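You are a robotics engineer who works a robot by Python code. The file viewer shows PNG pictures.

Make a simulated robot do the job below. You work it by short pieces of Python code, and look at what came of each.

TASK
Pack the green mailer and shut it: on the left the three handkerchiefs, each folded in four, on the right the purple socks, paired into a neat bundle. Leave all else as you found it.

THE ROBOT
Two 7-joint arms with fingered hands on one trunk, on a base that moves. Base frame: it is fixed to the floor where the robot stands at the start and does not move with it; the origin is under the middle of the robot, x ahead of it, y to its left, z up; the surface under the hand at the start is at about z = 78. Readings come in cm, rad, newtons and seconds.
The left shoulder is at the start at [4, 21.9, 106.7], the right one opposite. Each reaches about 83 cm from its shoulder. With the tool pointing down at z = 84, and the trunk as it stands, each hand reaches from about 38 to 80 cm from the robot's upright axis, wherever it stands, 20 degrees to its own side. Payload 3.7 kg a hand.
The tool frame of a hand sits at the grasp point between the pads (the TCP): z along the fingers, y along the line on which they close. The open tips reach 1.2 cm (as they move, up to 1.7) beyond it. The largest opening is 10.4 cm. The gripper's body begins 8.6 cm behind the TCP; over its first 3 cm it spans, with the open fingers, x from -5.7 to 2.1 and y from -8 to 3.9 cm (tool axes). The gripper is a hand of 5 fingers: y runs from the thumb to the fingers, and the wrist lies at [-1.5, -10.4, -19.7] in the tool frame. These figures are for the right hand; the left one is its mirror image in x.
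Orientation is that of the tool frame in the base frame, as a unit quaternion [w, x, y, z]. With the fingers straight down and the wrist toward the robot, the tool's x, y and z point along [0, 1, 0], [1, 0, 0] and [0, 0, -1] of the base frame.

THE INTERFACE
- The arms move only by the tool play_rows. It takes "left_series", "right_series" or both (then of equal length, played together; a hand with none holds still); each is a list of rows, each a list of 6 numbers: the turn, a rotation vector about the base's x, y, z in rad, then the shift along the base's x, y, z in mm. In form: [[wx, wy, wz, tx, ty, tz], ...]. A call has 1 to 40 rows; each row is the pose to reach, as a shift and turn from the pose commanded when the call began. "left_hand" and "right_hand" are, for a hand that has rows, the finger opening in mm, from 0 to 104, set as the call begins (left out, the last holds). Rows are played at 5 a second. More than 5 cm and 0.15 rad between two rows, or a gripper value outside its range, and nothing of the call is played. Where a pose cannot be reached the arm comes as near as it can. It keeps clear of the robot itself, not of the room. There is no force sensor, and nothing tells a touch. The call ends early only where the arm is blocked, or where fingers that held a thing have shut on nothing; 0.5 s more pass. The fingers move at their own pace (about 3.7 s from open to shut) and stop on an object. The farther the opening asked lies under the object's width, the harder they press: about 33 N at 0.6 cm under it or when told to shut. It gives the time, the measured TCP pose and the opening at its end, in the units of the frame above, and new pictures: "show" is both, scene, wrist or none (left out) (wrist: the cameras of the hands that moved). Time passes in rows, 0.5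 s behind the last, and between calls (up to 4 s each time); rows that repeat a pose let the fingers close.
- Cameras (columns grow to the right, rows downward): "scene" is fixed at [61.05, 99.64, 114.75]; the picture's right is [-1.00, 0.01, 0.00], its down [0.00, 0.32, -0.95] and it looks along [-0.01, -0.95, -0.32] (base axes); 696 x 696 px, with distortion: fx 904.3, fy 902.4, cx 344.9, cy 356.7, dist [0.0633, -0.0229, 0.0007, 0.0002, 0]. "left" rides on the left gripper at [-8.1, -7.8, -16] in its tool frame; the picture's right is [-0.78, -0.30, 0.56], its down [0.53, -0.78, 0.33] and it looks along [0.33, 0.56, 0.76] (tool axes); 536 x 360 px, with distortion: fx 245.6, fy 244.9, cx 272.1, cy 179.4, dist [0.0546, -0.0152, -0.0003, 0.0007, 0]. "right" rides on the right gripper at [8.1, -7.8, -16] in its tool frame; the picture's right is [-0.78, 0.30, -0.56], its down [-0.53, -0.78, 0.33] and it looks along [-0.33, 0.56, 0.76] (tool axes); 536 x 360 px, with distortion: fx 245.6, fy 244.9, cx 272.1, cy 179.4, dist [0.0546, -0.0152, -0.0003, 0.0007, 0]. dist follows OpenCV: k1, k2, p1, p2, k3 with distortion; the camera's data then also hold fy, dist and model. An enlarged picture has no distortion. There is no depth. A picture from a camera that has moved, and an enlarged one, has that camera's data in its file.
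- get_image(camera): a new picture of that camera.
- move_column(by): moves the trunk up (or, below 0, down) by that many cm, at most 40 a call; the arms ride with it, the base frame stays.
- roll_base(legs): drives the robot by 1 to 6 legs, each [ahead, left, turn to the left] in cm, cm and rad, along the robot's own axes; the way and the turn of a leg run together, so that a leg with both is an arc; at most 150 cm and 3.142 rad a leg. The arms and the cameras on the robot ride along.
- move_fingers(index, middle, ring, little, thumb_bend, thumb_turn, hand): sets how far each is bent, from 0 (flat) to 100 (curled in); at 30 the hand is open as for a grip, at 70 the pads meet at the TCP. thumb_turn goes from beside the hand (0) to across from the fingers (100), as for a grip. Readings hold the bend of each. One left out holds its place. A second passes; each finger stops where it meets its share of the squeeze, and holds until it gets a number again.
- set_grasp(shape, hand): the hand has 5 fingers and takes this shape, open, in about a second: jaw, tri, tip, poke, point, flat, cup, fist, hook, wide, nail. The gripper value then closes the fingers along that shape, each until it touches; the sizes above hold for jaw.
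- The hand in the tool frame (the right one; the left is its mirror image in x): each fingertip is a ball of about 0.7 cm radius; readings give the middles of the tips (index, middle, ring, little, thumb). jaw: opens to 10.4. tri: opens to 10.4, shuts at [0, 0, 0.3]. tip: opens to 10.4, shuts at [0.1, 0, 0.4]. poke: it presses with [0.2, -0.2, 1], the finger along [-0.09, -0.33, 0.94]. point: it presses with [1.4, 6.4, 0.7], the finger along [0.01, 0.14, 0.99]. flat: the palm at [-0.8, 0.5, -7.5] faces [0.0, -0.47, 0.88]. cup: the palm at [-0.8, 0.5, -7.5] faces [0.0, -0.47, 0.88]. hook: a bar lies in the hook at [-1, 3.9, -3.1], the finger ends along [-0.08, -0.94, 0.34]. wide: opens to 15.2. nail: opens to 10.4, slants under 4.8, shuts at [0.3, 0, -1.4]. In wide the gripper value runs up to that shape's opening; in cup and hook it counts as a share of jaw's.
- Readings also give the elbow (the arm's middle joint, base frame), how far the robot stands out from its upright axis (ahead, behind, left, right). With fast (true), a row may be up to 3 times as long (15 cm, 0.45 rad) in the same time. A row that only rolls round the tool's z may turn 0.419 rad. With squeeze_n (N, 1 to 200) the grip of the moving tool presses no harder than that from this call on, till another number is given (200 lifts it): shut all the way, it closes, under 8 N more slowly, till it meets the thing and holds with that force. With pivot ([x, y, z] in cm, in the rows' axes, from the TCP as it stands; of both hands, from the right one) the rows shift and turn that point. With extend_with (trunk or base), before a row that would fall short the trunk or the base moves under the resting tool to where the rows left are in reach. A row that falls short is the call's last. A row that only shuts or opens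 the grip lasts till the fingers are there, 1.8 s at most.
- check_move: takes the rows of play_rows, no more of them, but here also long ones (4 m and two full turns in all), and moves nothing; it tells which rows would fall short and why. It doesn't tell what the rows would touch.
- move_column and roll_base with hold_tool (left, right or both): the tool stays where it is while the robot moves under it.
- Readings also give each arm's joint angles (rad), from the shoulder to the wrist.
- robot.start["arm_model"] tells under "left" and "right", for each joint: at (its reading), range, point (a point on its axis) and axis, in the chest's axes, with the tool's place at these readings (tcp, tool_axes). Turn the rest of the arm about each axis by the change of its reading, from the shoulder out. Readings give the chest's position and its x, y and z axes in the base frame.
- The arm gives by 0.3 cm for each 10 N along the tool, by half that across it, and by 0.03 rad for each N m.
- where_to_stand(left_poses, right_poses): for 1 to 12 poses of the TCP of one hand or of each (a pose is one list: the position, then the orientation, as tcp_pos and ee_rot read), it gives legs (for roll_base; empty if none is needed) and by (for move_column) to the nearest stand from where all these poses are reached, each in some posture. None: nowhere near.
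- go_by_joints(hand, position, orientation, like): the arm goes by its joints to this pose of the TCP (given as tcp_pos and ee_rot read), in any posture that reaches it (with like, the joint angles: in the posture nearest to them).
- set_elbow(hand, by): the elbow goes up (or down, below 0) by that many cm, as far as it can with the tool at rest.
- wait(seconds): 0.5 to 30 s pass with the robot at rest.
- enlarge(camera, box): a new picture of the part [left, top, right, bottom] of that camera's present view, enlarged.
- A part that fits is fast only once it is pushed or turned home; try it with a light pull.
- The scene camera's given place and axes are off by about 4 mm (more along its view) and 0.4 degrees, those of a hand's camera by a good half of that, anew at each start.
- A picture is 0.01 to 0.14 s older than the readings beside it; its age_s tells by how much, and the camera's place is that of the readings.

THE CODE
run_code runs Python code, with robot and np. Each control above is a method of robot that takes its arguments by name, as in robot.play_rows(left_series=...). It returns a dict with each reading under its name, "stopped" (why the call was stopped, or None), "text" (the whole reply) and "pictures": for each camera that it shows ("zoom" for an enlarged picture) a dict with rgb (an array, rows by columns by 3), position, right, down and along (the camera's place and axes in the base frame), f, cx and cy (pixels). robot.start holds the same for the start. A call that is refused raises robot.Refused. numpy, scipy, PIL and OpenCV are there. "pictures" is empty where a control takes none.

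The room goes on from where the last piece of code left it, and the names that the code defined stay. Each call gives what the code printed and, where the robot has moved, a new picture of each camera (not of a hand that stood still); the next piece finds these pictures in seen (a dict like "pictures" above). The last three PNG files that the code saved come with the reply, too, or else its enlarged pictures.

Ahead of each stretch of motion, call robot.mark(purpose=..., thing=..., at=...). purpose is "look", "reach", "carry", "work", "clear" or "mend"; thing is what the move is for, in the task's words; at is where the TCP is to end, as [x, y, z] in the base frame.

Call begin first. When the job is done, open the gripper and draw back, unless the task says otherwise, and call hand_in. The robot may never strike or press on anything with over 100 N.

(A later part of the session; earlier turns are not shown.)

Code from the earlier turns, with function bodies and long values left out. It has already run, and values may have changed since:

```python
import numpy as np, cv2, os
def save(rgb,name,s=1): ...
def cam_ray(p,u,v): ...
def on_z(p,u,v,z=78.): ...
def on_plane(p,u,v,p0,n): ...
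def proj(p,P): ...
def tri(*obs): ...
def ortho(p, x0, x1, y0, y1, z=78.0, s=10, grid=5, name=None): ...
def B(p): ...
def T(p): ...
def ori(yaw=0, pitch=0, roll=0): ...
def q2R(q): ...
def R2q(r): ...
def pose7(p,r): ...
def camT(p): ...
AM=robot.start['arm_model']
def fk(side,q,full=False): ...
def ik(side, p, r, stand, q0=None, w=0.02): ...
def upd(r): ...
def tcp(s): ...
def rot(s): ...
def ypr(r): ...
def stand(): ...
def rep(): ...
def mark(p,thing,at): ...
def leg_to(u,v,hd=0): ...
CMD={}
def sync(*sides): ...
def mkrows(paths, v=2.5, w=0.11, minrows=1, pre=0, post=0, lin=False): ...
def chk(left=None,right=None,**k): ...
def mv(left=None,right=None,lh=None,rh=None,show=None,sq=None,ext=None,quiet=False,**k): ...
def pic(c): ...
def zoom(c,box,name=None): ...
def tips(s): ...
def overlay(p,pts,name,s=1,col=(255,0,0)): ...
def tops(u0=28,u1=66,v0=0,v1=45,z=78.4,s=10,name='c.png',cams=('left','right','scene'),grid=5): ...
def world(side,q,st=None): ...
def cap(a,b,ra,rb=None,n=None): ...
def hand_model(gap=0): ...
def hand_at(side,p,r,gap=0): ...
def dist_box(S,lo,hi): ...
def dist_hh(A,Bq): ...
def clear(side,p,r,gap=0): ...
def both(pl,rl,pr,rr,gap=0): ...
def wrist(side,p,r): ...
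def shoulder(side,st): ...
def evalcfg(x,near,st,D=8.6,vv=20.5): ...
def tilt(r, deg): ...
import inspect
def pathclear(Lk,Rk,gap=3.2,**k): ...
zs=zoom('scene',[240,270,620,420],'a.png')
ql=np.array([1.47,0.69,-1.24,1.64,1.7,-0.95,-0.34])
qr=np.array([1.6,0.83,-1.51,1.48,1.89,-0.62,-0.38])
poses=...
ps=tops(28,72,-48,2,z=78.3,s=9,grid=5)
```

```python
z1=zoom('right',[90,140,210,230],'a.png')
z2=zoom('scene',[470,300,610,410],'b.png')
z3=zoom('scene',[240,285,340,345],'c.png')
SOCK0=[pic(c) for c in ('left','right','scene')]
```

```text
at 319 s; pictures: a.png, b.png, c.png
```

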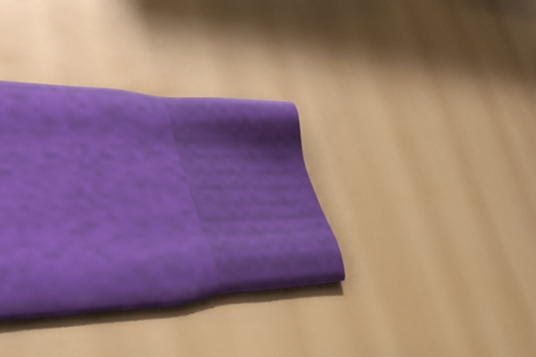

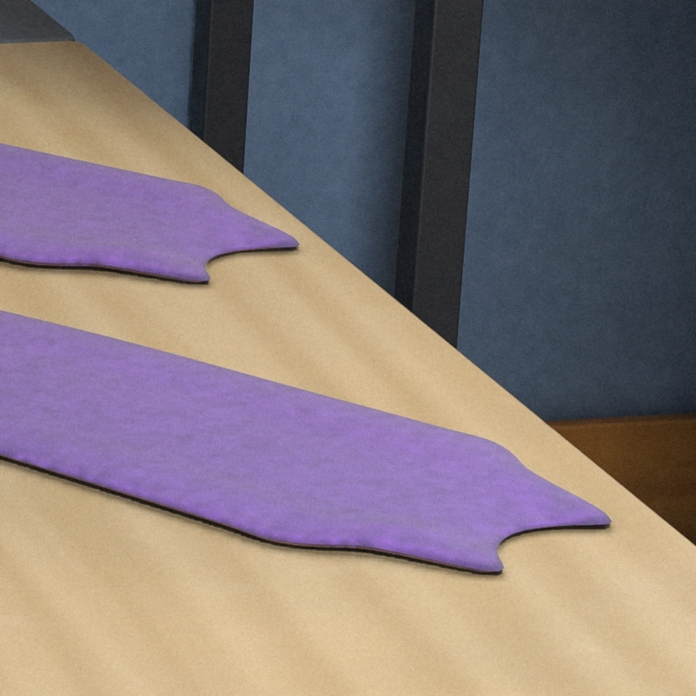

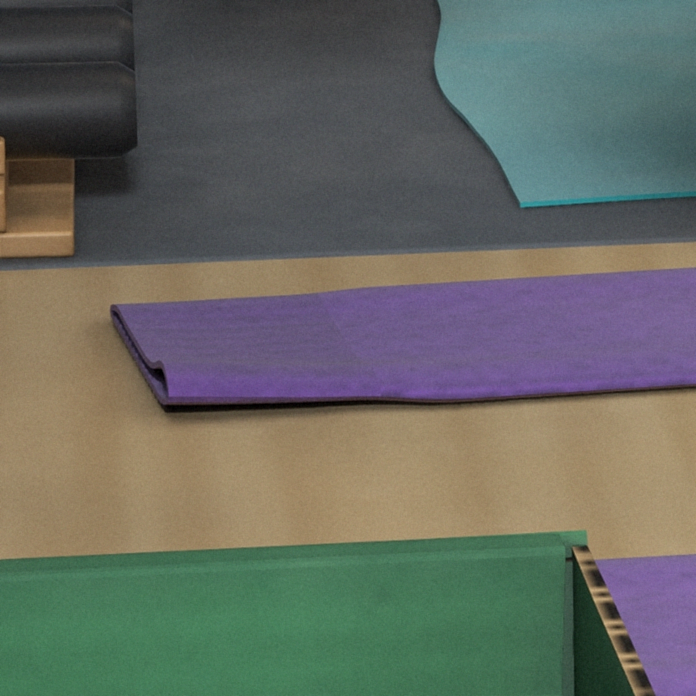

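```python
def purple(im):
    f=im.astype(float); r,g,b=f[...,0],f[...,1],f[...,2]
    return ((b>g*1.25+4)&(r>g*1.08)&(b>r*1.03)&(b>35)).astype(np.uint8)
zs=zoom('scene',[240,270,620,420])
S=10; U0,U1,V0,V1=28,72,-48,4
def omask(p,z=78.5): 
    o=ortho(p,U0,U1,V0,V1,s=S,z=z,grid=0); return o,cv2.morphologyEx(purple(o),cv2.MORPH_OPEN,np.ones((3,3),np.uint8))
def px2uv(c): return np.stack([U1-(c[:,1]+.5)/S,V1-(c[:,0]+.5)/S],1)
def contours(m,amin=1500):
    cs,_=cv2.findContours(m,cv2.RETR_EXTERNAL,cv2.CHAIN_APPROX_NONE)
    return [c[:,0,:] for c in cs if cv2.contourArea(c)>amin]
vis=np.full(((U1-U0)*S,(V1-V0)*S,3),40,np.uint8); CS={}
for nm,p,col in (('scene',zs,(255,255,255)),('left',SOCK0[0],(255,80,80)),('right',SOCK0[1],(80,255,80))):
    o,m=omask(p); cs=contours(m); CS[nm]=[px2uv(c) for c in cs]
    for c in cs:
        cv2.polylines(vis,[c],True,col,1)
        print(nm,px2uv(cv2.approxPolyDP(c,4,True)[:,0,:]).round(1).tolist())
save(cv2.resize(vis,None,fx=1.8,fy=1.8),'c.png')
```

```text
scene [[59.8, -21.4], [59.8, -13.0], [52.2, -13.0], [47.6, -11.2], [40.4, -1.0], [36.4, 1.5], [34.6, -0.5], [32.4, -0.8], [33.0, -6.4], [43.2, -19.4], [47.8, -21.4]]
scene [[67.4, -40.4], [66.8, -33.4], [62.0, -32.8], [53.0, -33.2], [49.0, -32.2], [46.4, -30.4], [39.0, -21.4], [35.4, -19.6], [34.6, -21.4], [32.0, -22.4], [33.0, -28.0], [41.0, -37.4], [44.8, -40.6], [47.2, -41.6], [50.8, -41.8]]
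left [[68.4, -15.4], [67.6, -14.8], [62.2, -14.4], [52.6, -14.4], [49.0, -13.2], [46.0, -10.2], [43.6, -10.6], [41.4, -18.0], [44.6, -21.4], [47.4, -22.8], [62.0, -22.8], [66.8, -22.0]]
left [[68.8, -42.0], [68.2, -35.0], [61.6, -34.8], [54.2, -35.4], [49.2, -34.0], [39.8, -23.2], [37.0, -33.0], [45.4, -42.6], [48.8, -43.8], [63.0, -43.0]]
right [[67.6, -14.2], [51.6, -14.2], [51.4, -23.0], [67.2, -22.2]]
right [[68.0, -42.0], [67.4, -34.8], [54.6, -35.4]]
at 319 s; pictures: c.png
```

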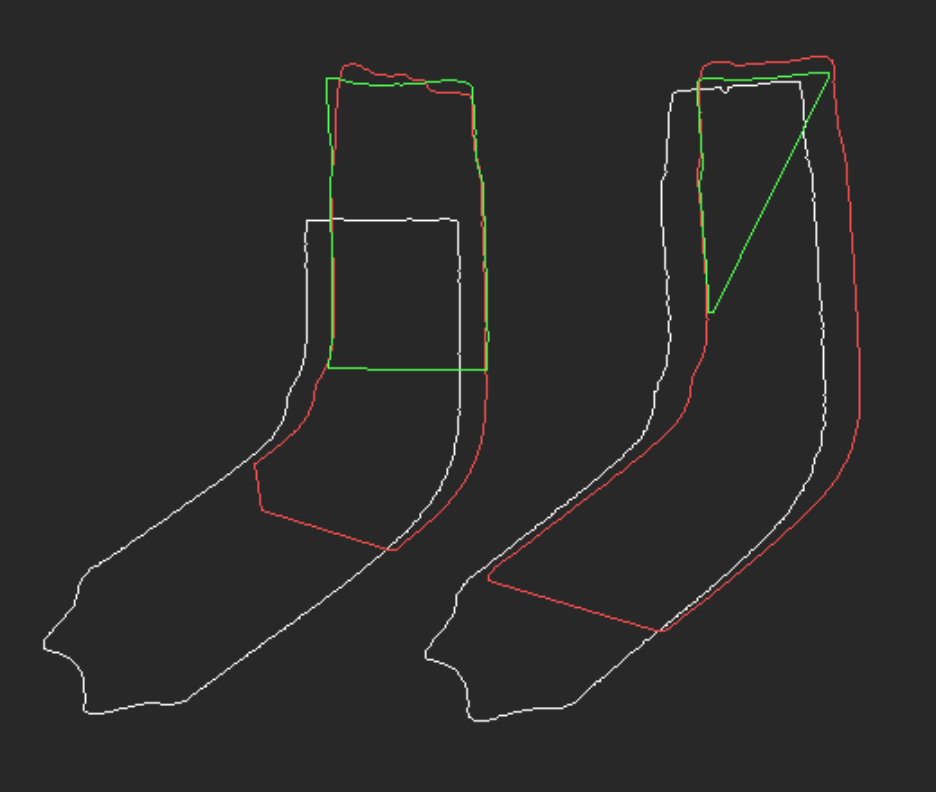

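```python
Lk=[([44,-21.5,92],ori(-57,6,2)),([37.4,-26.3,84],ori(-50.6,-0.2,0))]
Rk=[([64.2,-37,91],ori(22,9,-1)),([64.8,-38.1,84],ori(3.5,-0.2,0))]
print(chk(Lk,Rk)['text'][:60])
mark('reach','purple sock (right one, cuff and toe)',[64.8,-38.1,84])
mv(Lk,Rk,lh=40,rh=40,v=2.8)
ps=tops(28,72,-48,2,z=78.5,s=9,grid=5)
```

```text
11 rows: every row is in reach
left fingertips at the last pose, as now bent (base frame): [[41.8, -22.0, 83.6], [42.9, -20.8, 83.6], [44.0, -19.6, 84.0], [45.2, -18.5, 85.2], [39.6, -19.2, 83.7]]
right fingertips at the last pose, as now bent (base frame): [[71.3, -27.1, 83.6], [71.6, -28.8, 83.6], [72.1, -30.4, 84.0], [72.6, -31.7, 85.2], [68.0, -28.4, 83.7]]
every row is in reach
left fingertips at the last pose, as n
t 321.3 stopped None stand [  1.  -21.7   0.3 106.8]
left [ 37.37 -26.27  84.01] ypr [-50.6   0.1  -0. ] gap 3.8 elbow [ 34.  12. 102.] q [ 1.42  0.42 -1.53  2.16  0.94 -1.21  0.92]
right [ 64.77 -38.02  84.02] ypr [ 3.7 -0.3  0. ] gap 3.96 elbow [ 32. -59. 110.] q [ 1.7   0.58 -1.88  1.39  1.2  -0.92  0.94]
at 321 s; pictures: scene, right, left, c.png
```

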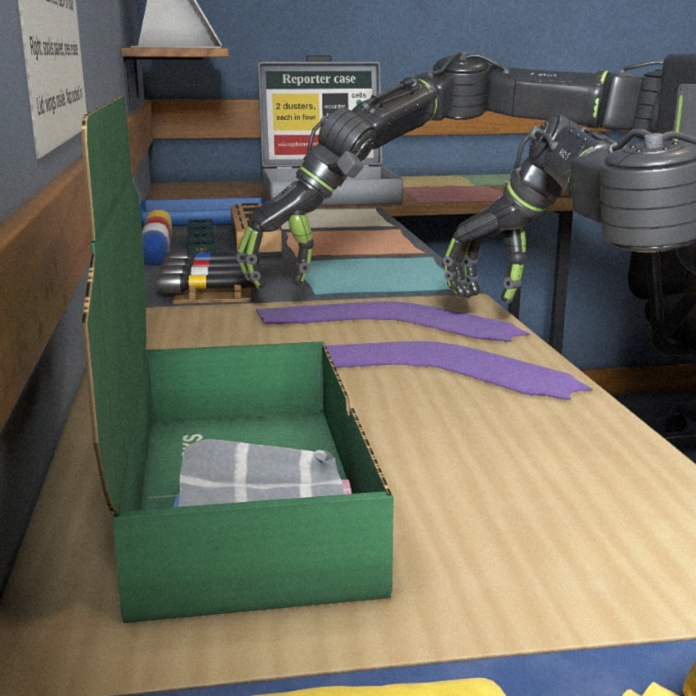

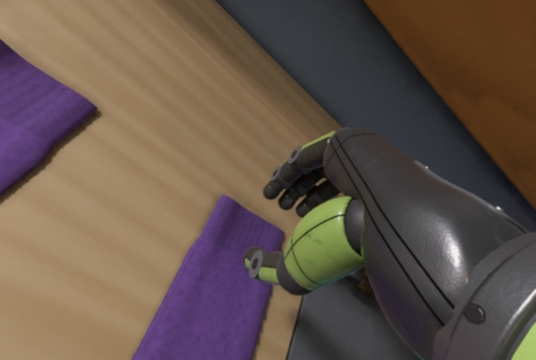

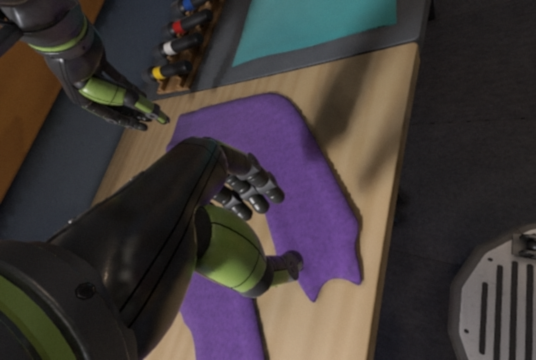

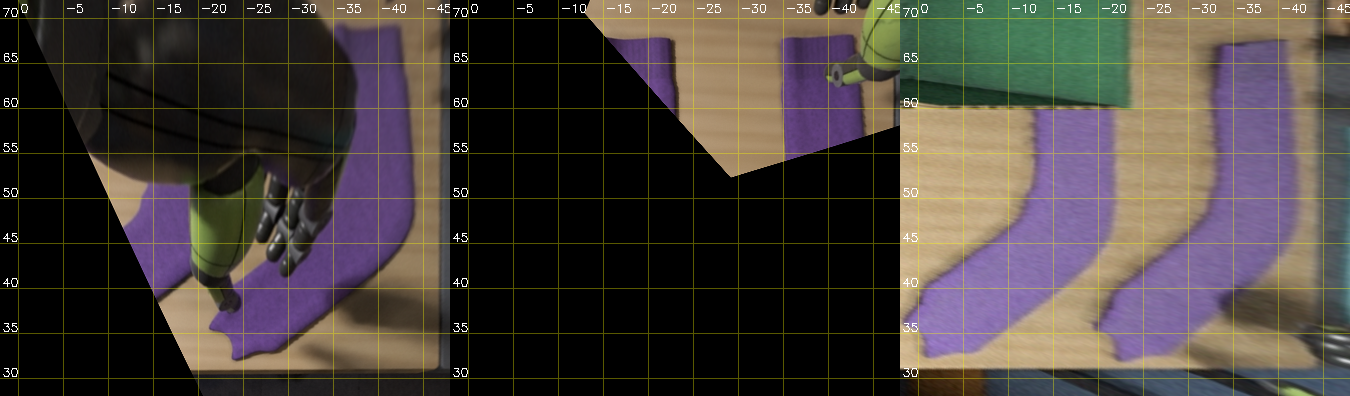

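```python
def topmark(p,u0,u1,v0,v1,pts,z=78.5,s=25,grid=2):
    o=ortho(p,u0,u1,v0,v1,s=s,z=z,grid=grid)
    for q in pts: cv2.circle(o,(int((v1-q[1])*s),int((u1-q[0])*s)),int(.6*s),(0,255,255),1)
    return o
print(tips('left').round(1),tips('right').round(1))
save(np.hstack([topmark(ps[0],30,48,-38,-18,tips('left')),topmark(ps[1],54,72,-48,-28,tips('right'))]),'c.png')
```

```text
[[ 38.6 -28.7  83.6]
 [ 39.9 -27.6  83.6]
 [ 41.1 -26.7  84. ]
 [ 42.5 -25.7  85.2]
 [ 35.6 -24.1  83.6]] [[ 67.4 -37.3  83.6]
 [ 67.6 -39.   83.6]
 [ 67.7 -40.6  84. ]
 [ 67.9 -42.   85.2]
 [ 62.  -38.2  83.7]]
at 321 s; pictures: c.png
```

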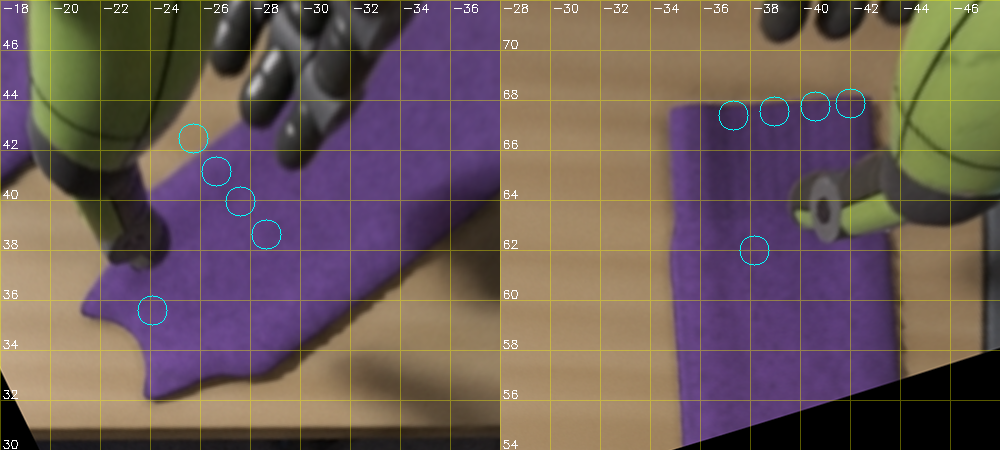

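```python
mark('reach','purple sock (right one, cuff and toe)',[64.4,-38.1,79])
mv([([37.2,-26.4,79.05],None)],[([64.4,-38.1,79.05],None)],v=1.8,post=1)
dl=np.array([.635,-.773,0]); dr=np.array([-.998,-.06,0])
mark('work','purple sock (pinch cuff and toe)',CMD['right'][0]+1.6*dr)
mv([(CMD['left'][0]+1.6*dl,None)],[(CMD['right'][0]+1.6*dr,None)],lh=0,rh=0,minrows=6,post=3)
print(tips('left').round(1),tips('right').round(1))
```

```text
t 322.5 stopped None stand [  1.  -21.7   0.3 106.8]
left [ 37.24 -26.4   79.45] ypr [-50.5   0.5   0.2] gap 3.84 elbow [34. 12. 99.] q [ 1.32  0.42 -1.6   2.13  0.79 -1.16  0.93]
right [ 64.43 -38.05  79.38] ypr [ 3.6 -0.  -0.2] gap 4.0 elbow [ 33. -59. 107.] q [ 1.61  0.58 -1.89  1.38  1.1  -0.86  1.  ]
t 324.7 stopped None stand [  1.  -21.7   0.3 106.7]
left [ 38.27 -27.72  79.51] ypr [-50.6   0.3   0. ] gap 0.0 elbow [ 34.  11. 100.] q [ 1.34  0.38 -1.6   2.07  0.82 -1.14  0.92]
right [ 62.93 -38.05  79.47] ypr [ 3.7  0.1 -0.1] gap 0.0 elbow [ 32. -60. 108.] q [ 1.64  0.61 -1.93  1.46  1.08 -0.86  1.07]
[[ 37.9 -28.6  79.1]
 [ 39.2 -27.2  79.1]
 [ 40.4 -26.   79.4]
 [ 41.7 -25.1  80.7]
 [ 37.7 -26.9  79.2]] [[ 63.3 -37.4  79.1]
 [ 63.1 -39.2  78.9]
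 [ 63.  -40.8  79.4]
 [ 63.4 -42.3  80.8]
 [ 61.8 -38.1  79. ]]
at 325 s; pictures: scene, right, left
```

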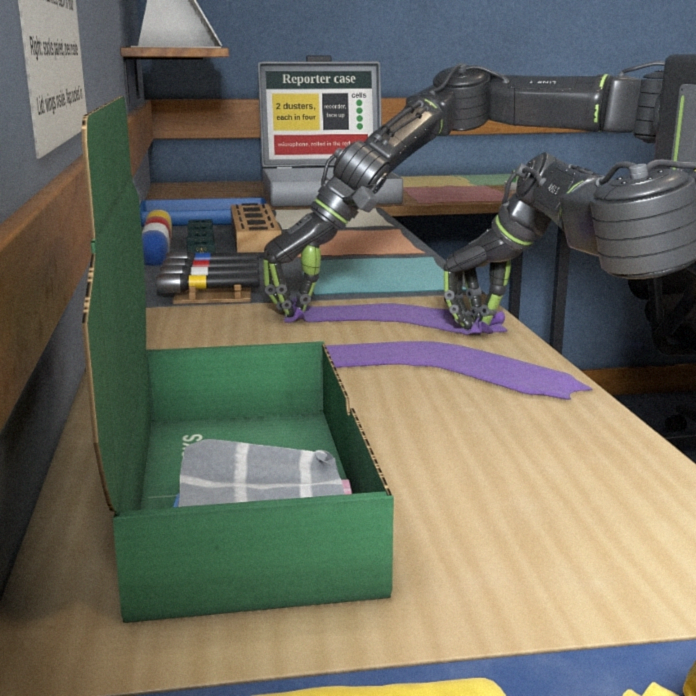

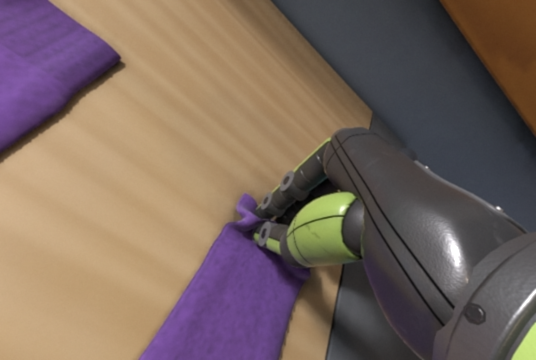

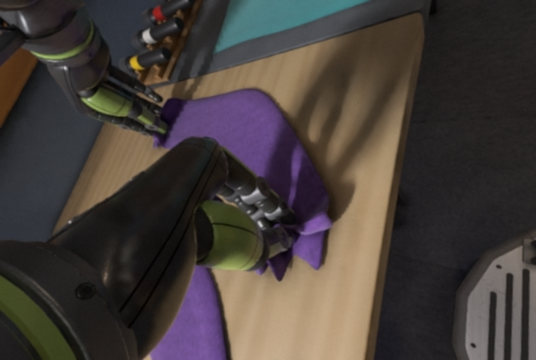

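```python
mark('carry','purple sock (onto its mate)',[59.8,-24.5,88.5])
Lk=[([38.0,-27.0,83],None),([36.8,-21,88],ori(-53,0,0)),([35.8,-13.2,88.5],ori(-54.8,0,0))]
Rk=[([62.6,-37.6,83],None),([61.1,-32,88],ori(2,0,0)),([59.8,-24.5,88.5],ori(0.5,0,0))]
mv(Lk,Rk,v=2.0)
save(np.hstack([pic('left')['rgb'],pic('right')['rgb']]),'a.png')
z=zoom('scene',[270,200,620,420],'b.png')
```

```text
t 329.4 stopped None stand [  1.  -21.7   0.3 106.8]
left [ 35.85 -13.13  88.44] ypr [-54.8  -0.   -0.1] gap 0.0 elbow [ 25.  25. 105.] q [ 1.48  0.92 -1.41  2.38  1.27 -1.11  0.56]
right [ 59.77 -24.39  88.49] ypr [ 0.7  0.2 -0. ] gap 0.0 elbow [ 35. -52. 113.] q [ 1.78  0.33 -1.82  1.5   1.15 -1.17  1.3 ]
at 330 s; pictures: scene, right, left, a.png, b.png
```

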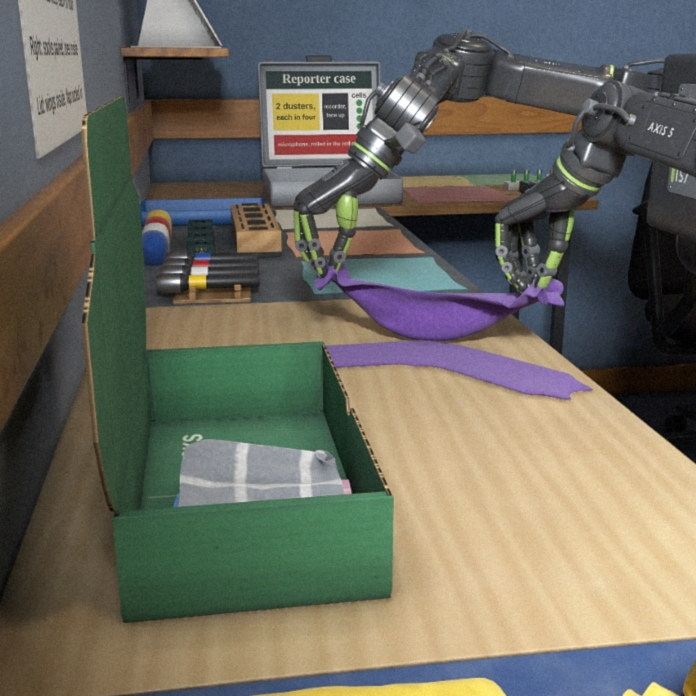

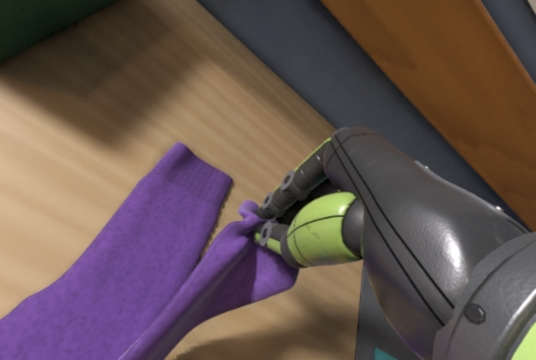

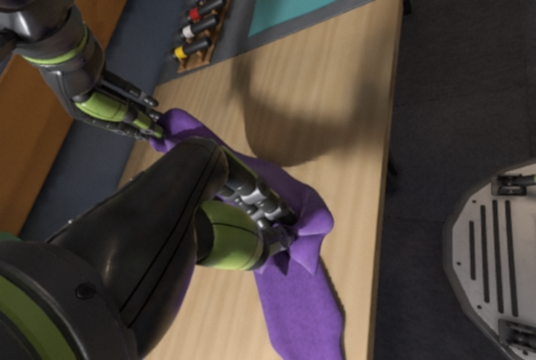

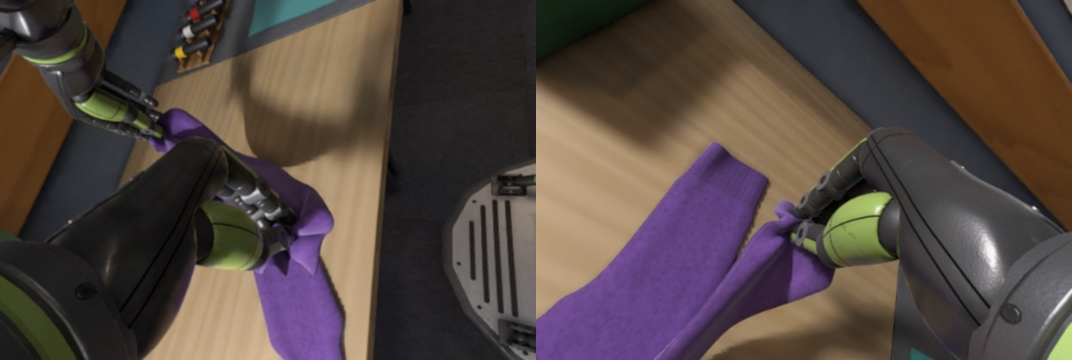

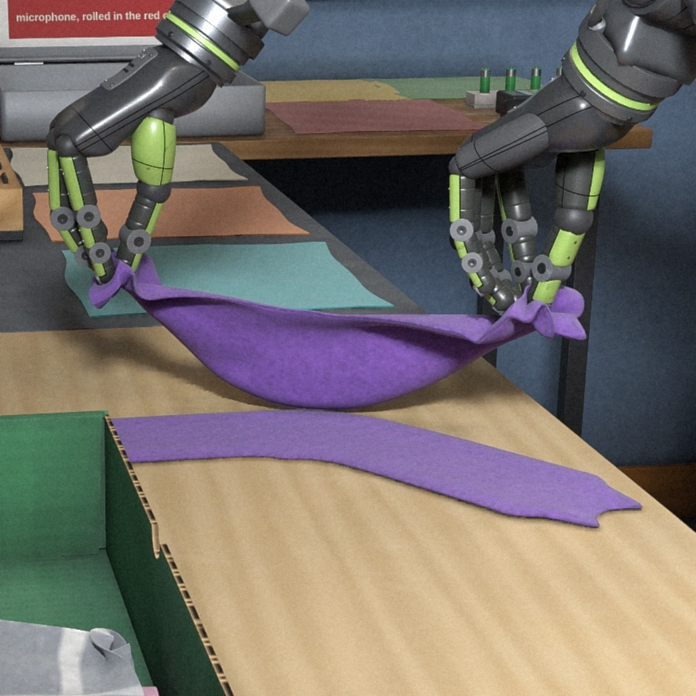

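```python
print(on_z(z,325,408,78.3),on_z(z,310,411,78.5))
fl=np.array([38.5,-6.6,80.1]); fr=np.array([62.5,-17.9,80.1]); n=np.array([.38,.925,0])
keys=[(-4.9,88.2),(-2.5,85.8),(-0.7,82.8),(0,80.1)]
Lk=[(np.r_[(fl+a*n)[:2],zz],None) for a,zz in keys]; Rk=[(np.r_[(fr+a*n)[:2],zz],None) for a,zz in keys]
mark('carry','purple sock (lay on its mate)',fr)
mv(Lk,Rk,v=1.5)
ps=tops(28,72,-40,6,z=78.8,s=9,grid=5)
z=zoom('scene',[300,240,620,420],'b.png')
```

```text
[ 45.27166434 -22.19948984  78.3       ] [ 46.5776721  -21.10559704  78.5       ]
t 332.1 stopped None stand [  1.  -21.7   0.3 106.8]
left [38.54 -6.58 80.05] ypr [-54.8  -0.1   0. ] gap 0.0 elbow [ 20.  28. 103.] q [ 1.29  1.12 -1.52  2.26  1.19 -0.86  0.25]
right [ 62.53 -17.81  80.04] ypr [ 0.7  0.1 -0.1] gap 0.0 elbow [ 37. -44. 107.] q [ 1.6   0.08 -1.87  1.18  1.07 -1.06  1.32]
at 332 s; pictures: scene, right, left, c.png, b.png
```

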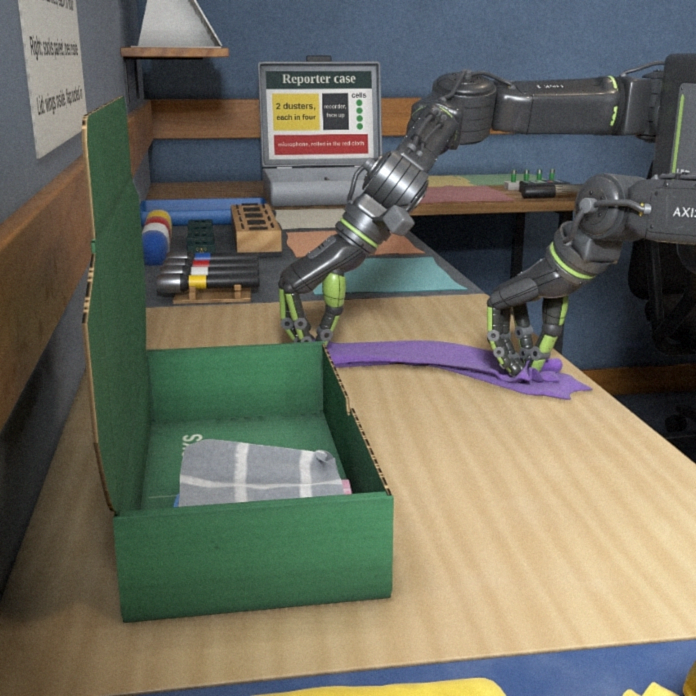

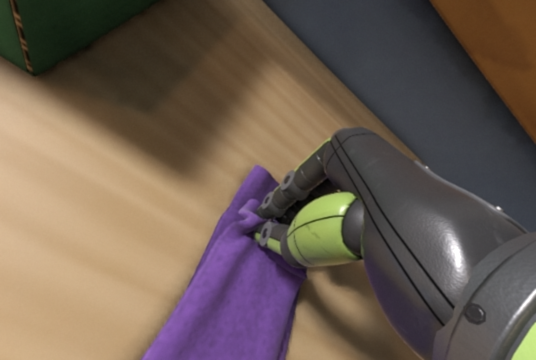

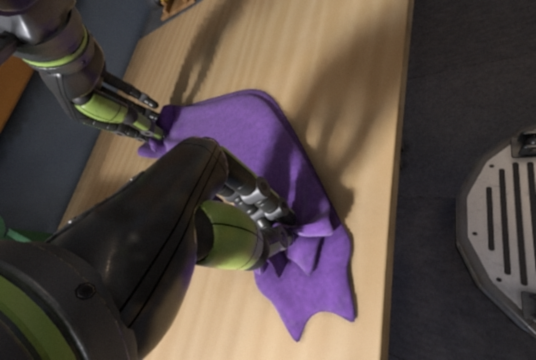

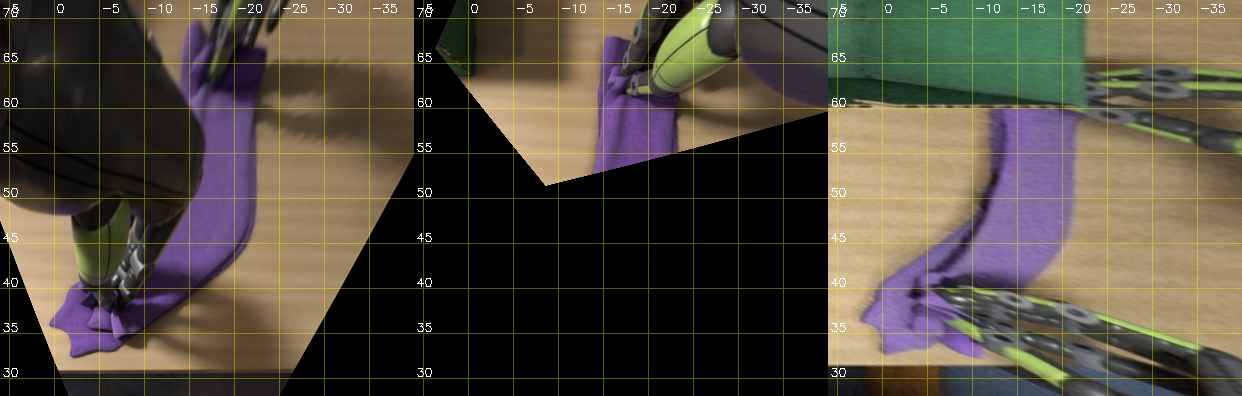

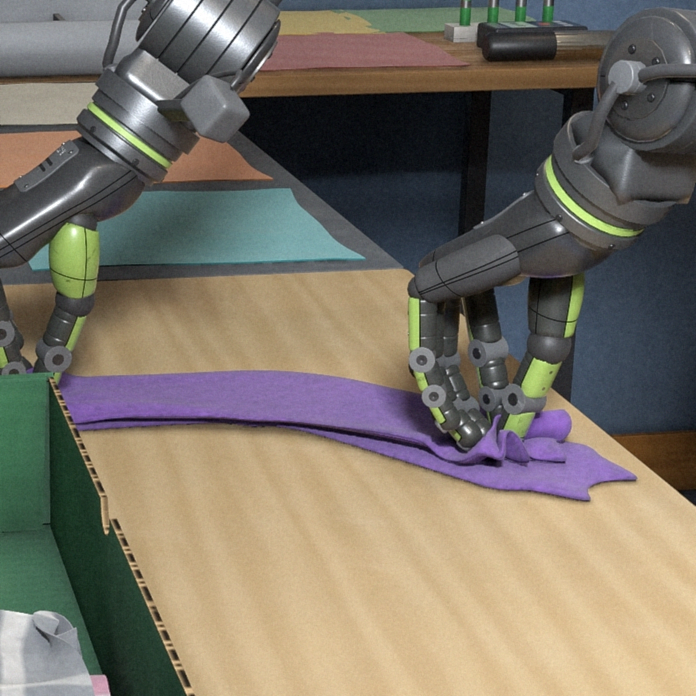

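```python
dl=np.array([.576,-.817,0]); dr=np.array([-1.,0,0])
mark('clear','purple sock (spread its ends and let go)',fr-1.9*dr+[0,0,4])
mv([(fl-1.9*dl,None)],[(fr-1.9*dr,None)],lh=44,rh=44,minrows=7,post=1,quiet=True)
mv([(fl-2.1*dl+[0,0,4.5],None)],[(fr-2.1*dr+[0,0,4.5],None)],v=2)
ps=tops(28,72,-32,6,z=79,s=11,grid=5)
z=zoom('scene',[300,240,620,420],'b.png')
```

```text
t 335.3 stopped None stand [  1.  -21.7   0.3 106.8]
left [37.26 -4.81 84.55] ypr [-54.8  -0.1   0. ] gap 4.24 elbow [ 17.  30. 105.] q [ 1.38  1.21 -1.45  2.33  1.36 -0.94  0.19]
right [ 64.57 -17.78  84.53] ypr [ 0.7 -0.   0. ] gap 4.36 elbow [ 37. -43. 109.] q [ 1.66  0.06 -1.83  1.08  1.16 -1.08  1.2 ]
at 335 s; pictures: scene, right, left, c.png, b.png
```

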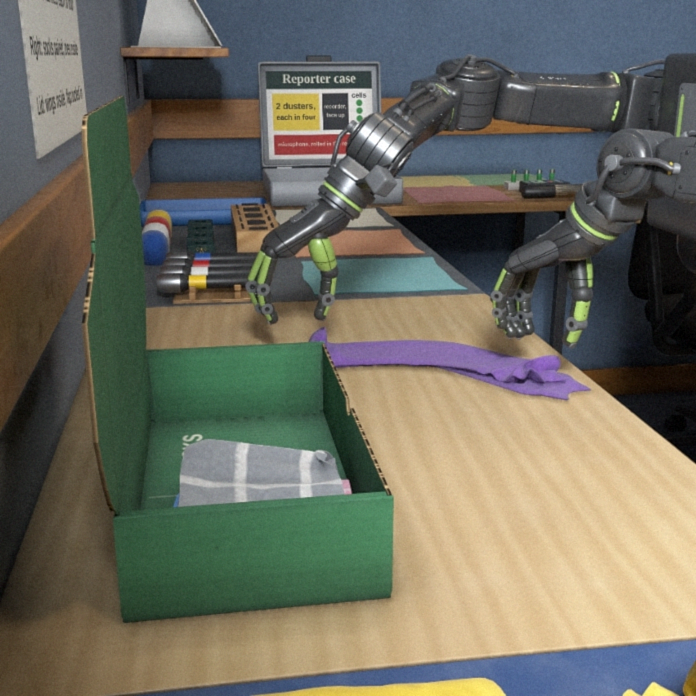

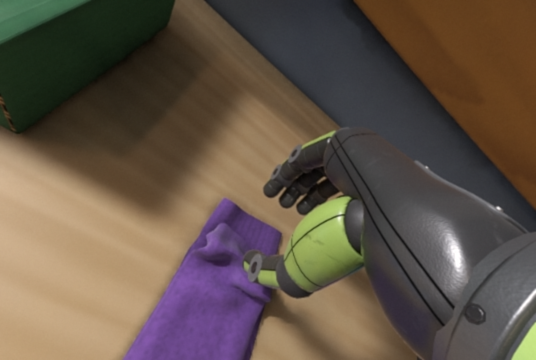

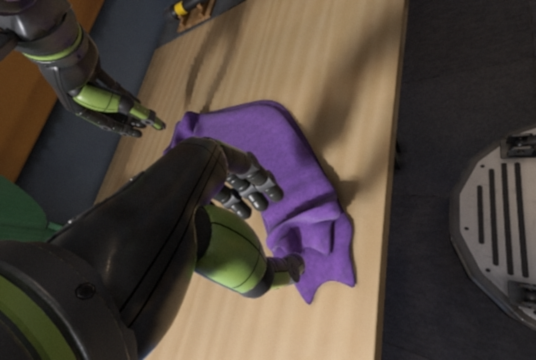

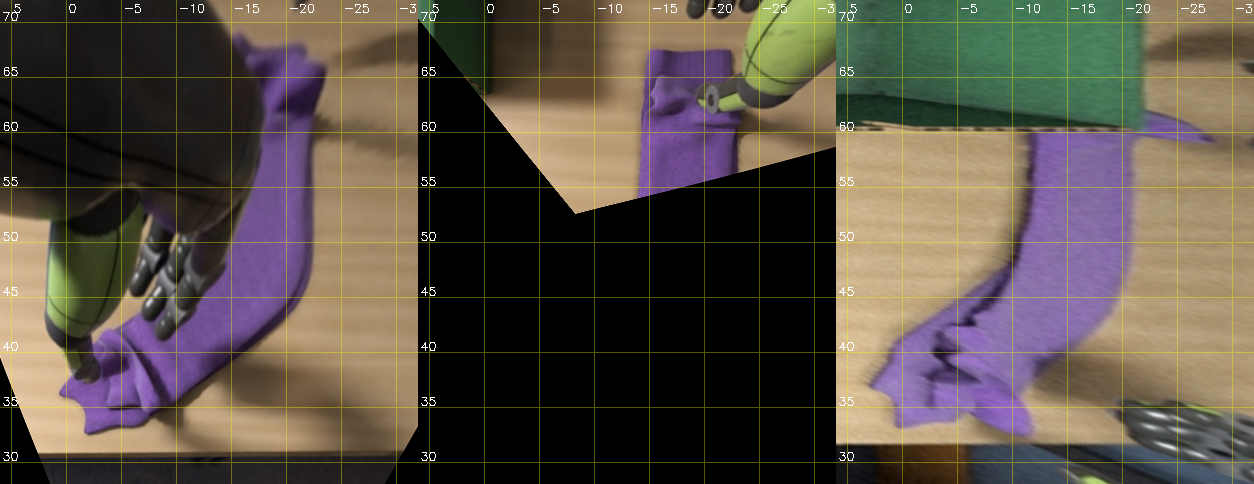

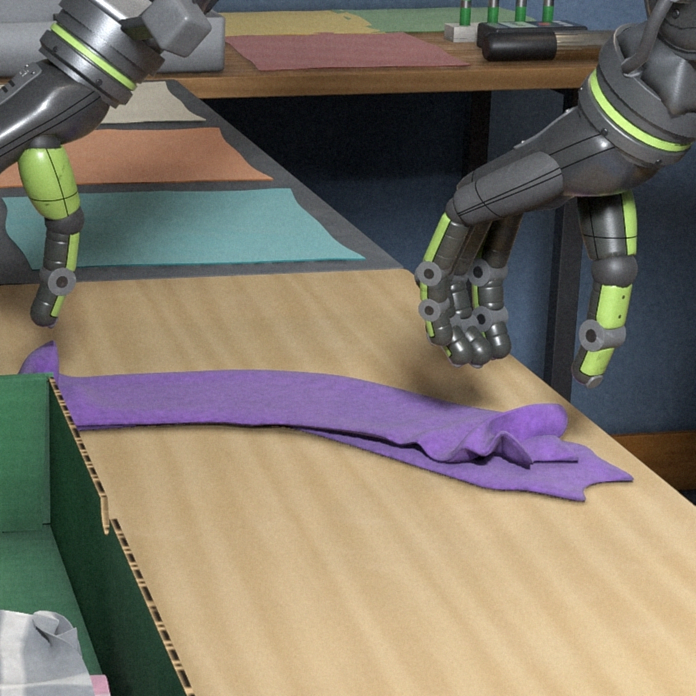

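```python
z1=zoom('right',[160,180,310,320],'a.png')
z2=zoom('left',[240,170,380,320],'b.png')
z3=zoom('left',[140,80,250,170],'c.png')
```

```text
at 335 s; pictures: a.png, b.png, c.png
```

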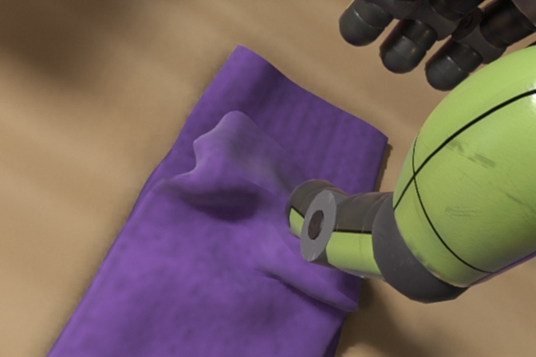

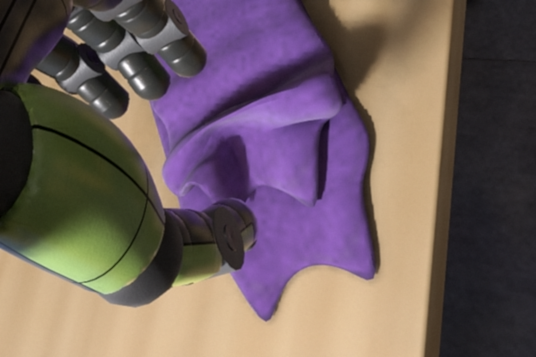

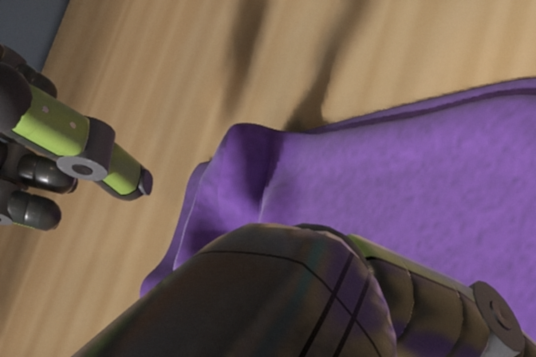

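```python
T0=np.array([34.5,-1.25]); f=np.array([.576,-.817]); g=np.array([.817,.576])
def sc(p): d=np.array(p[:2])-T0; return (round(float(d@f),1),round(float(d@g),1),round(float(p[2]),1))
for nm,px,zz in (('low notch',(315,265),78.5),('low hornA',(372,277),78.5),('low hornB',(266,320),78.5),('top hornA',(312,205),79.2),('top notch',(262,187),79.2),('ridge R',(335,100),80.6),('ridge mid',(240,122),80.6),('ridge L',(165,165),80.3),('bump',(260,85),79.8)):
    q=on_z(z2,*px,zz); print(nm,q.round(1),sc(q))
print('tri top hornA',tri((z2,312,205),(z,577,462)),'ridge R',tri((z2,337,100),(z,563,410)),'ridge L',tri((z2,166,160),(z,503,436)))
for nm,px,zz in (('low cornerL',(240,46),78.8),('low cornerR',(388,140),78.6),('top cornerL',(237,112),79.8),('top edge mid',(290,160),79.3),('ridge',(215,185),80),('ridge R',(357,305),80.5)):
    print(nm,on_z(z1,*px,zz).round(1))
print(tri((z1,357,305),(z3,238,125)),tri((z3,238,125),(z,52,341)))
ps=[pic('left'),pic('right')]
save(np.hstack([topmark(z2,30,46,-14,4,tips('left'),z=79.2,s=30),topmark(z1,55,71,-26,-10,tips('right'),z=79.2,s=30)]),'c.png')
```

```text
low notch [34.8 -1.6 78.5] (0.5, 0.0, 78.5)
low hornA [32.7 -1.7 78.5] (-0.6, -1.7, 78.5)
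low hornB [36.4  0.7 78.5] (-0.5, 2.6, 78.5)
top hornA [34.9 -3.6 79.2] (2.2, -1.0, 79.2)
top notch [37.  -3.9 79.2] (3.6, 0.5, 79.2)
ridge R [34.1 -7.3 80.6] (4.7, -3.8, 80.6)
ridge mid [37.7 -6.1 80.6] (5.8, -0.2, 80.6)
ridge L [41.  -4.  80.3] (6.0, 3.7, 80.3)
bump [37.6 -7.8 79.8] (7.1, -1.3, 79.8)
tri top hornA (array([34.82, -3.47, 78.69]), [0.35, 0.35]) ridge R (array([34.01, -7.29, 80.19]), [0.16, 0.16]) ridge L (array([39.49, -3.67, 80.85]), [1.01, 1.01])
low cornerL [ 67.5 -15.1  78.8]
low cornerR [ 67.5 -22.8  78.6]
top cornerL [ 64.8 -15.9  79.8]
top edge mid [ 64.4 -18.6  79.3]
ridge [ 62.2 -16.2  80. ]
ridge R [ 60.7 -22.4  80.5]
(array([ 60.48, -21.29,  81.75]), [0.3, 0.3]) (array([ 60.2 , -20.83,  81.51]), [0.25, 0.25])
at 335 s; pictures: c.png
```

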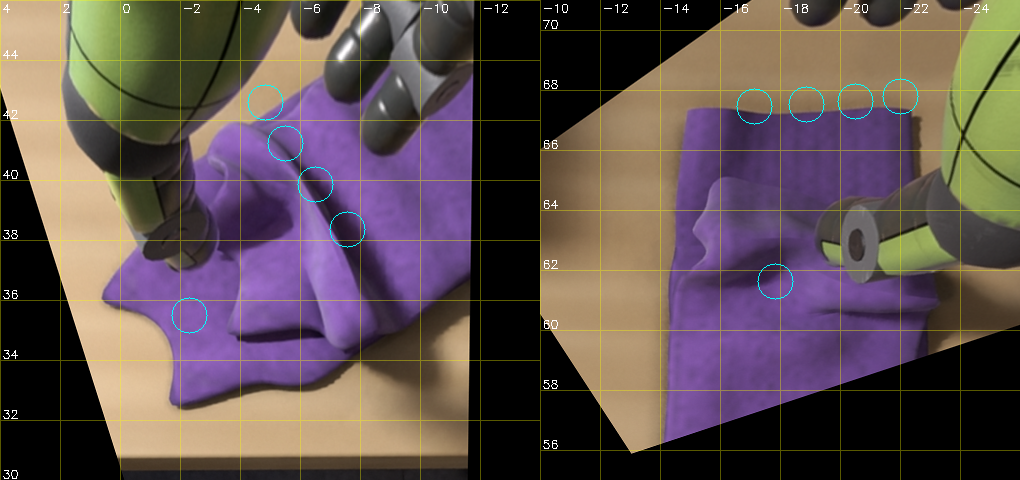

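```python
pl=np.r_[T0+7.1*f+0.0*g,79.3]; pr=np.array([60.9,-17.7,79.3])
mark('mend','purple sock (smooth the rucked cuff and toe)',pr)
mv([(pl+[0,0,3],None),(pl,None)],[(pr+[0,0,3.4],None),(pr,None)],v=1.8,post=1)
mv([(pl-1.55*dl,None)],[(pr-1.6*dr,None)],lh=75,rh=76,minrows=6,post=1)
z1=zoom('right',[160,160,330,330],'a.png')
z2=zoom('left',[230,150,400,340],'b.png')
```

```text
t 337.2 stopped None stand [  1.  -21.7   0.3 106.8]
left [38.67 -7.03 79.61] ypr [-54.8   0.4   0.2] gap 4.32 elbow [ 20.  28. 102.] q [ 1.28  1.1  -1.53  2.26  1.17 -0.85  0.27]
right [ 60.89 -17.65  79.51] ypr [ 0.6  0.2 -0.1] gap 4.32 elbow [ 37. -44. 107.] q [ 1.61  0.09 -1.89  1.26  1.04 -1.08  1.4 ]
t 339.5 stopped None stand [  1.  -21.7   0.3 106.8]
left [37.84 -5.85 79.56] ypr [-54.9   0.7   0.2] gap 7.3 elbow [ 19.  29. 103.] q [ 1.27  1.16 -1.53  2.28  1.18 -0.83  0.23]
right [ 62.44 -17.64  79.46] ypr [ 0.6 -0.2  0. ] gap 4.62 elbow [ 37. -43. 107.] q [ 1.59  0.07 -1.88  1.16  1.07 -1.05  1.32]
at 340 s; pictures: scene, right, left, a.png, b.png
```

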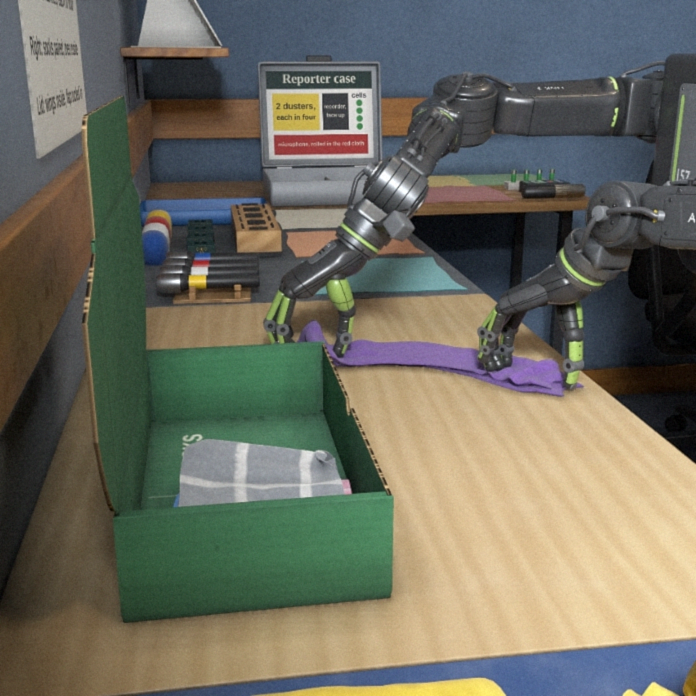

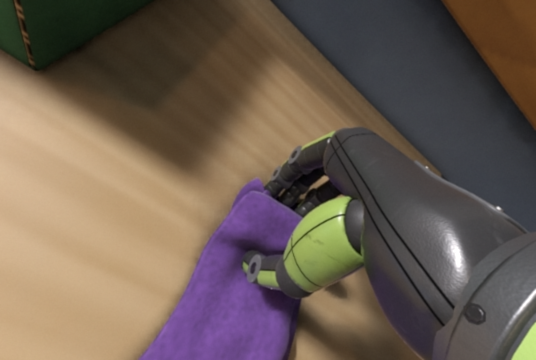

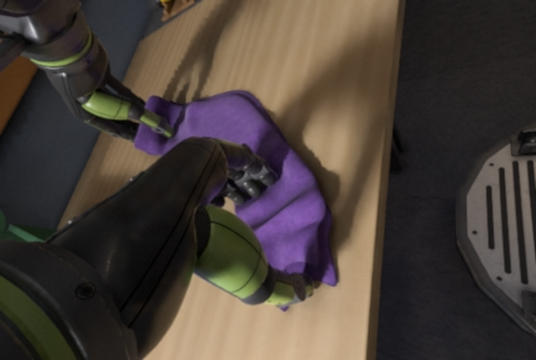

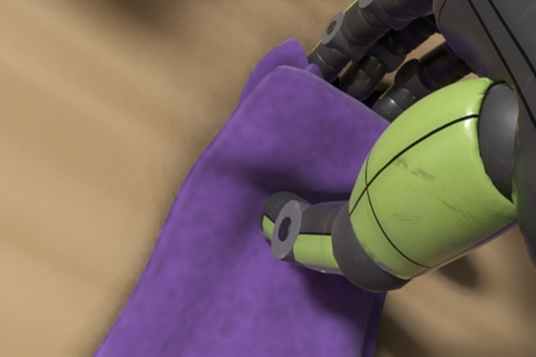

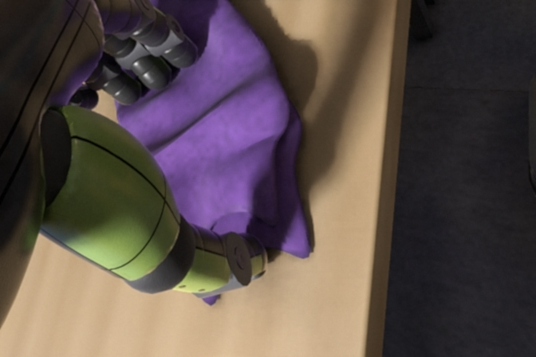

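```python
print(tips('left').round(1),tips('right').round(1))
z=zoom('scene',[240,260,420,400],'a.png')
z3=zoom('left',[110,70,250,170],'b.png')
z4=zoom('scene',[440,300,620,420],'c.png')
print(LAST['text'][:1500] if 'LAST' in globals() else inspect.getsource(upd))
```

```text
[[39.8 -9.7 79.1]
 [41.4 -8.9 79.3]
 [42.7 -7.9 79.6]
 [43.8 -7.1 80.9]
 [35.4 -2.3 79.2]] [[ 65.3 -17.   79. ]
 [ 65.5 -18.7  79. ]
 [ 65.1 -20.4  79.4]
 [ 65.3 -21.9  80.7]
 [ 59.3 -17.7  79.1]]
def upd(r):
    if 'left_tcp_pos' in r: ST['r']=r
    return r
at 340 s; pictures: a.png, b.png, c.png
```

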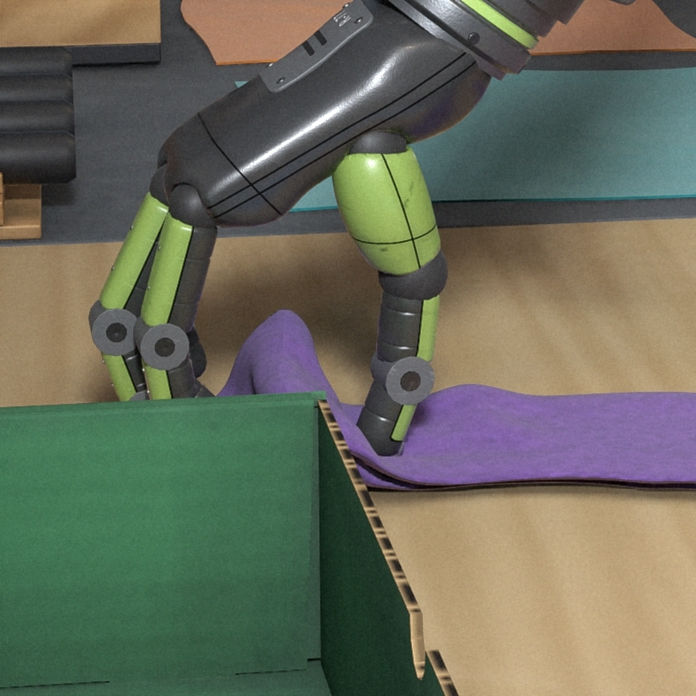

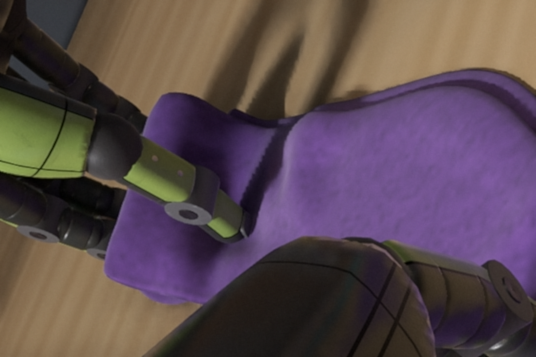

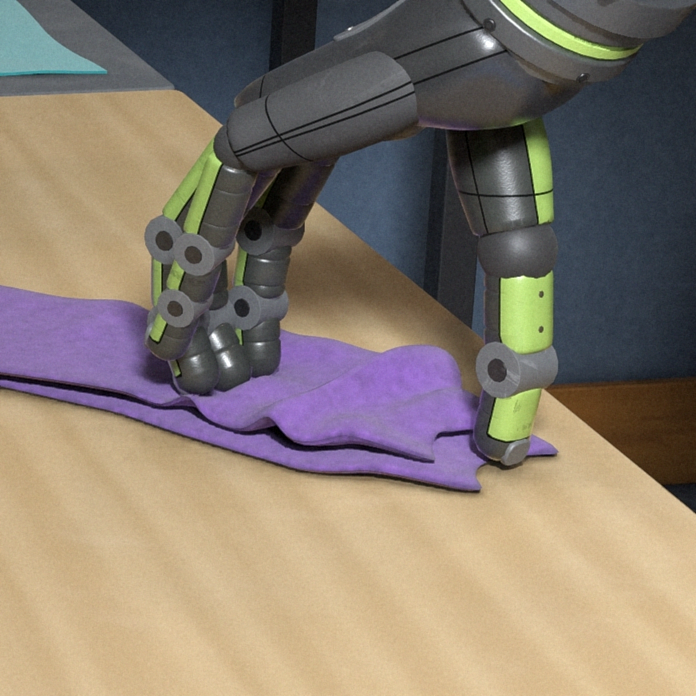

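```python
mv(right=[(CMD['right'][0]+[0,0,0.22],None)],rh=80,post=5)
print(tips('right').round(1))
z=zoom('scene',[240,260,420,400],'a.png')
z3=zoom('left',[110,70,250,170],'b.png')
z1=zoom('right',[160,160,330,330],'c.png')
```

```text
t 341.9 stopped None stand [  1.  -21.7   0.3 106.8]
left [37.82 -5.85 79.59] ypr [-54.9   0.7   0.3] gap 7.44 elbow [ 19.  29. 103.] q [ 1.27  1.16 -1.53  2.29  1.18 -0.83  0.24]
right [ 62.49 -17.66  79.48] ypr [ 0.7 -0.  -0.2] gap 8.12 elbow [ 37. -43. 107.] q [ 1.59  0.07 -1.88  1.17  1.06 -1.05  1.33]
[[ 67.2 -17.1  79. ]
 [ 67.2 -18.6  79. ]
 [ 67.2 -20.4  79.5]
 [ 67.  -21.8  80.8]
 [ 57.5 -17.7  79.1]]
at 342 s; pictures: scene, right, a.png, b.png, c.png
```

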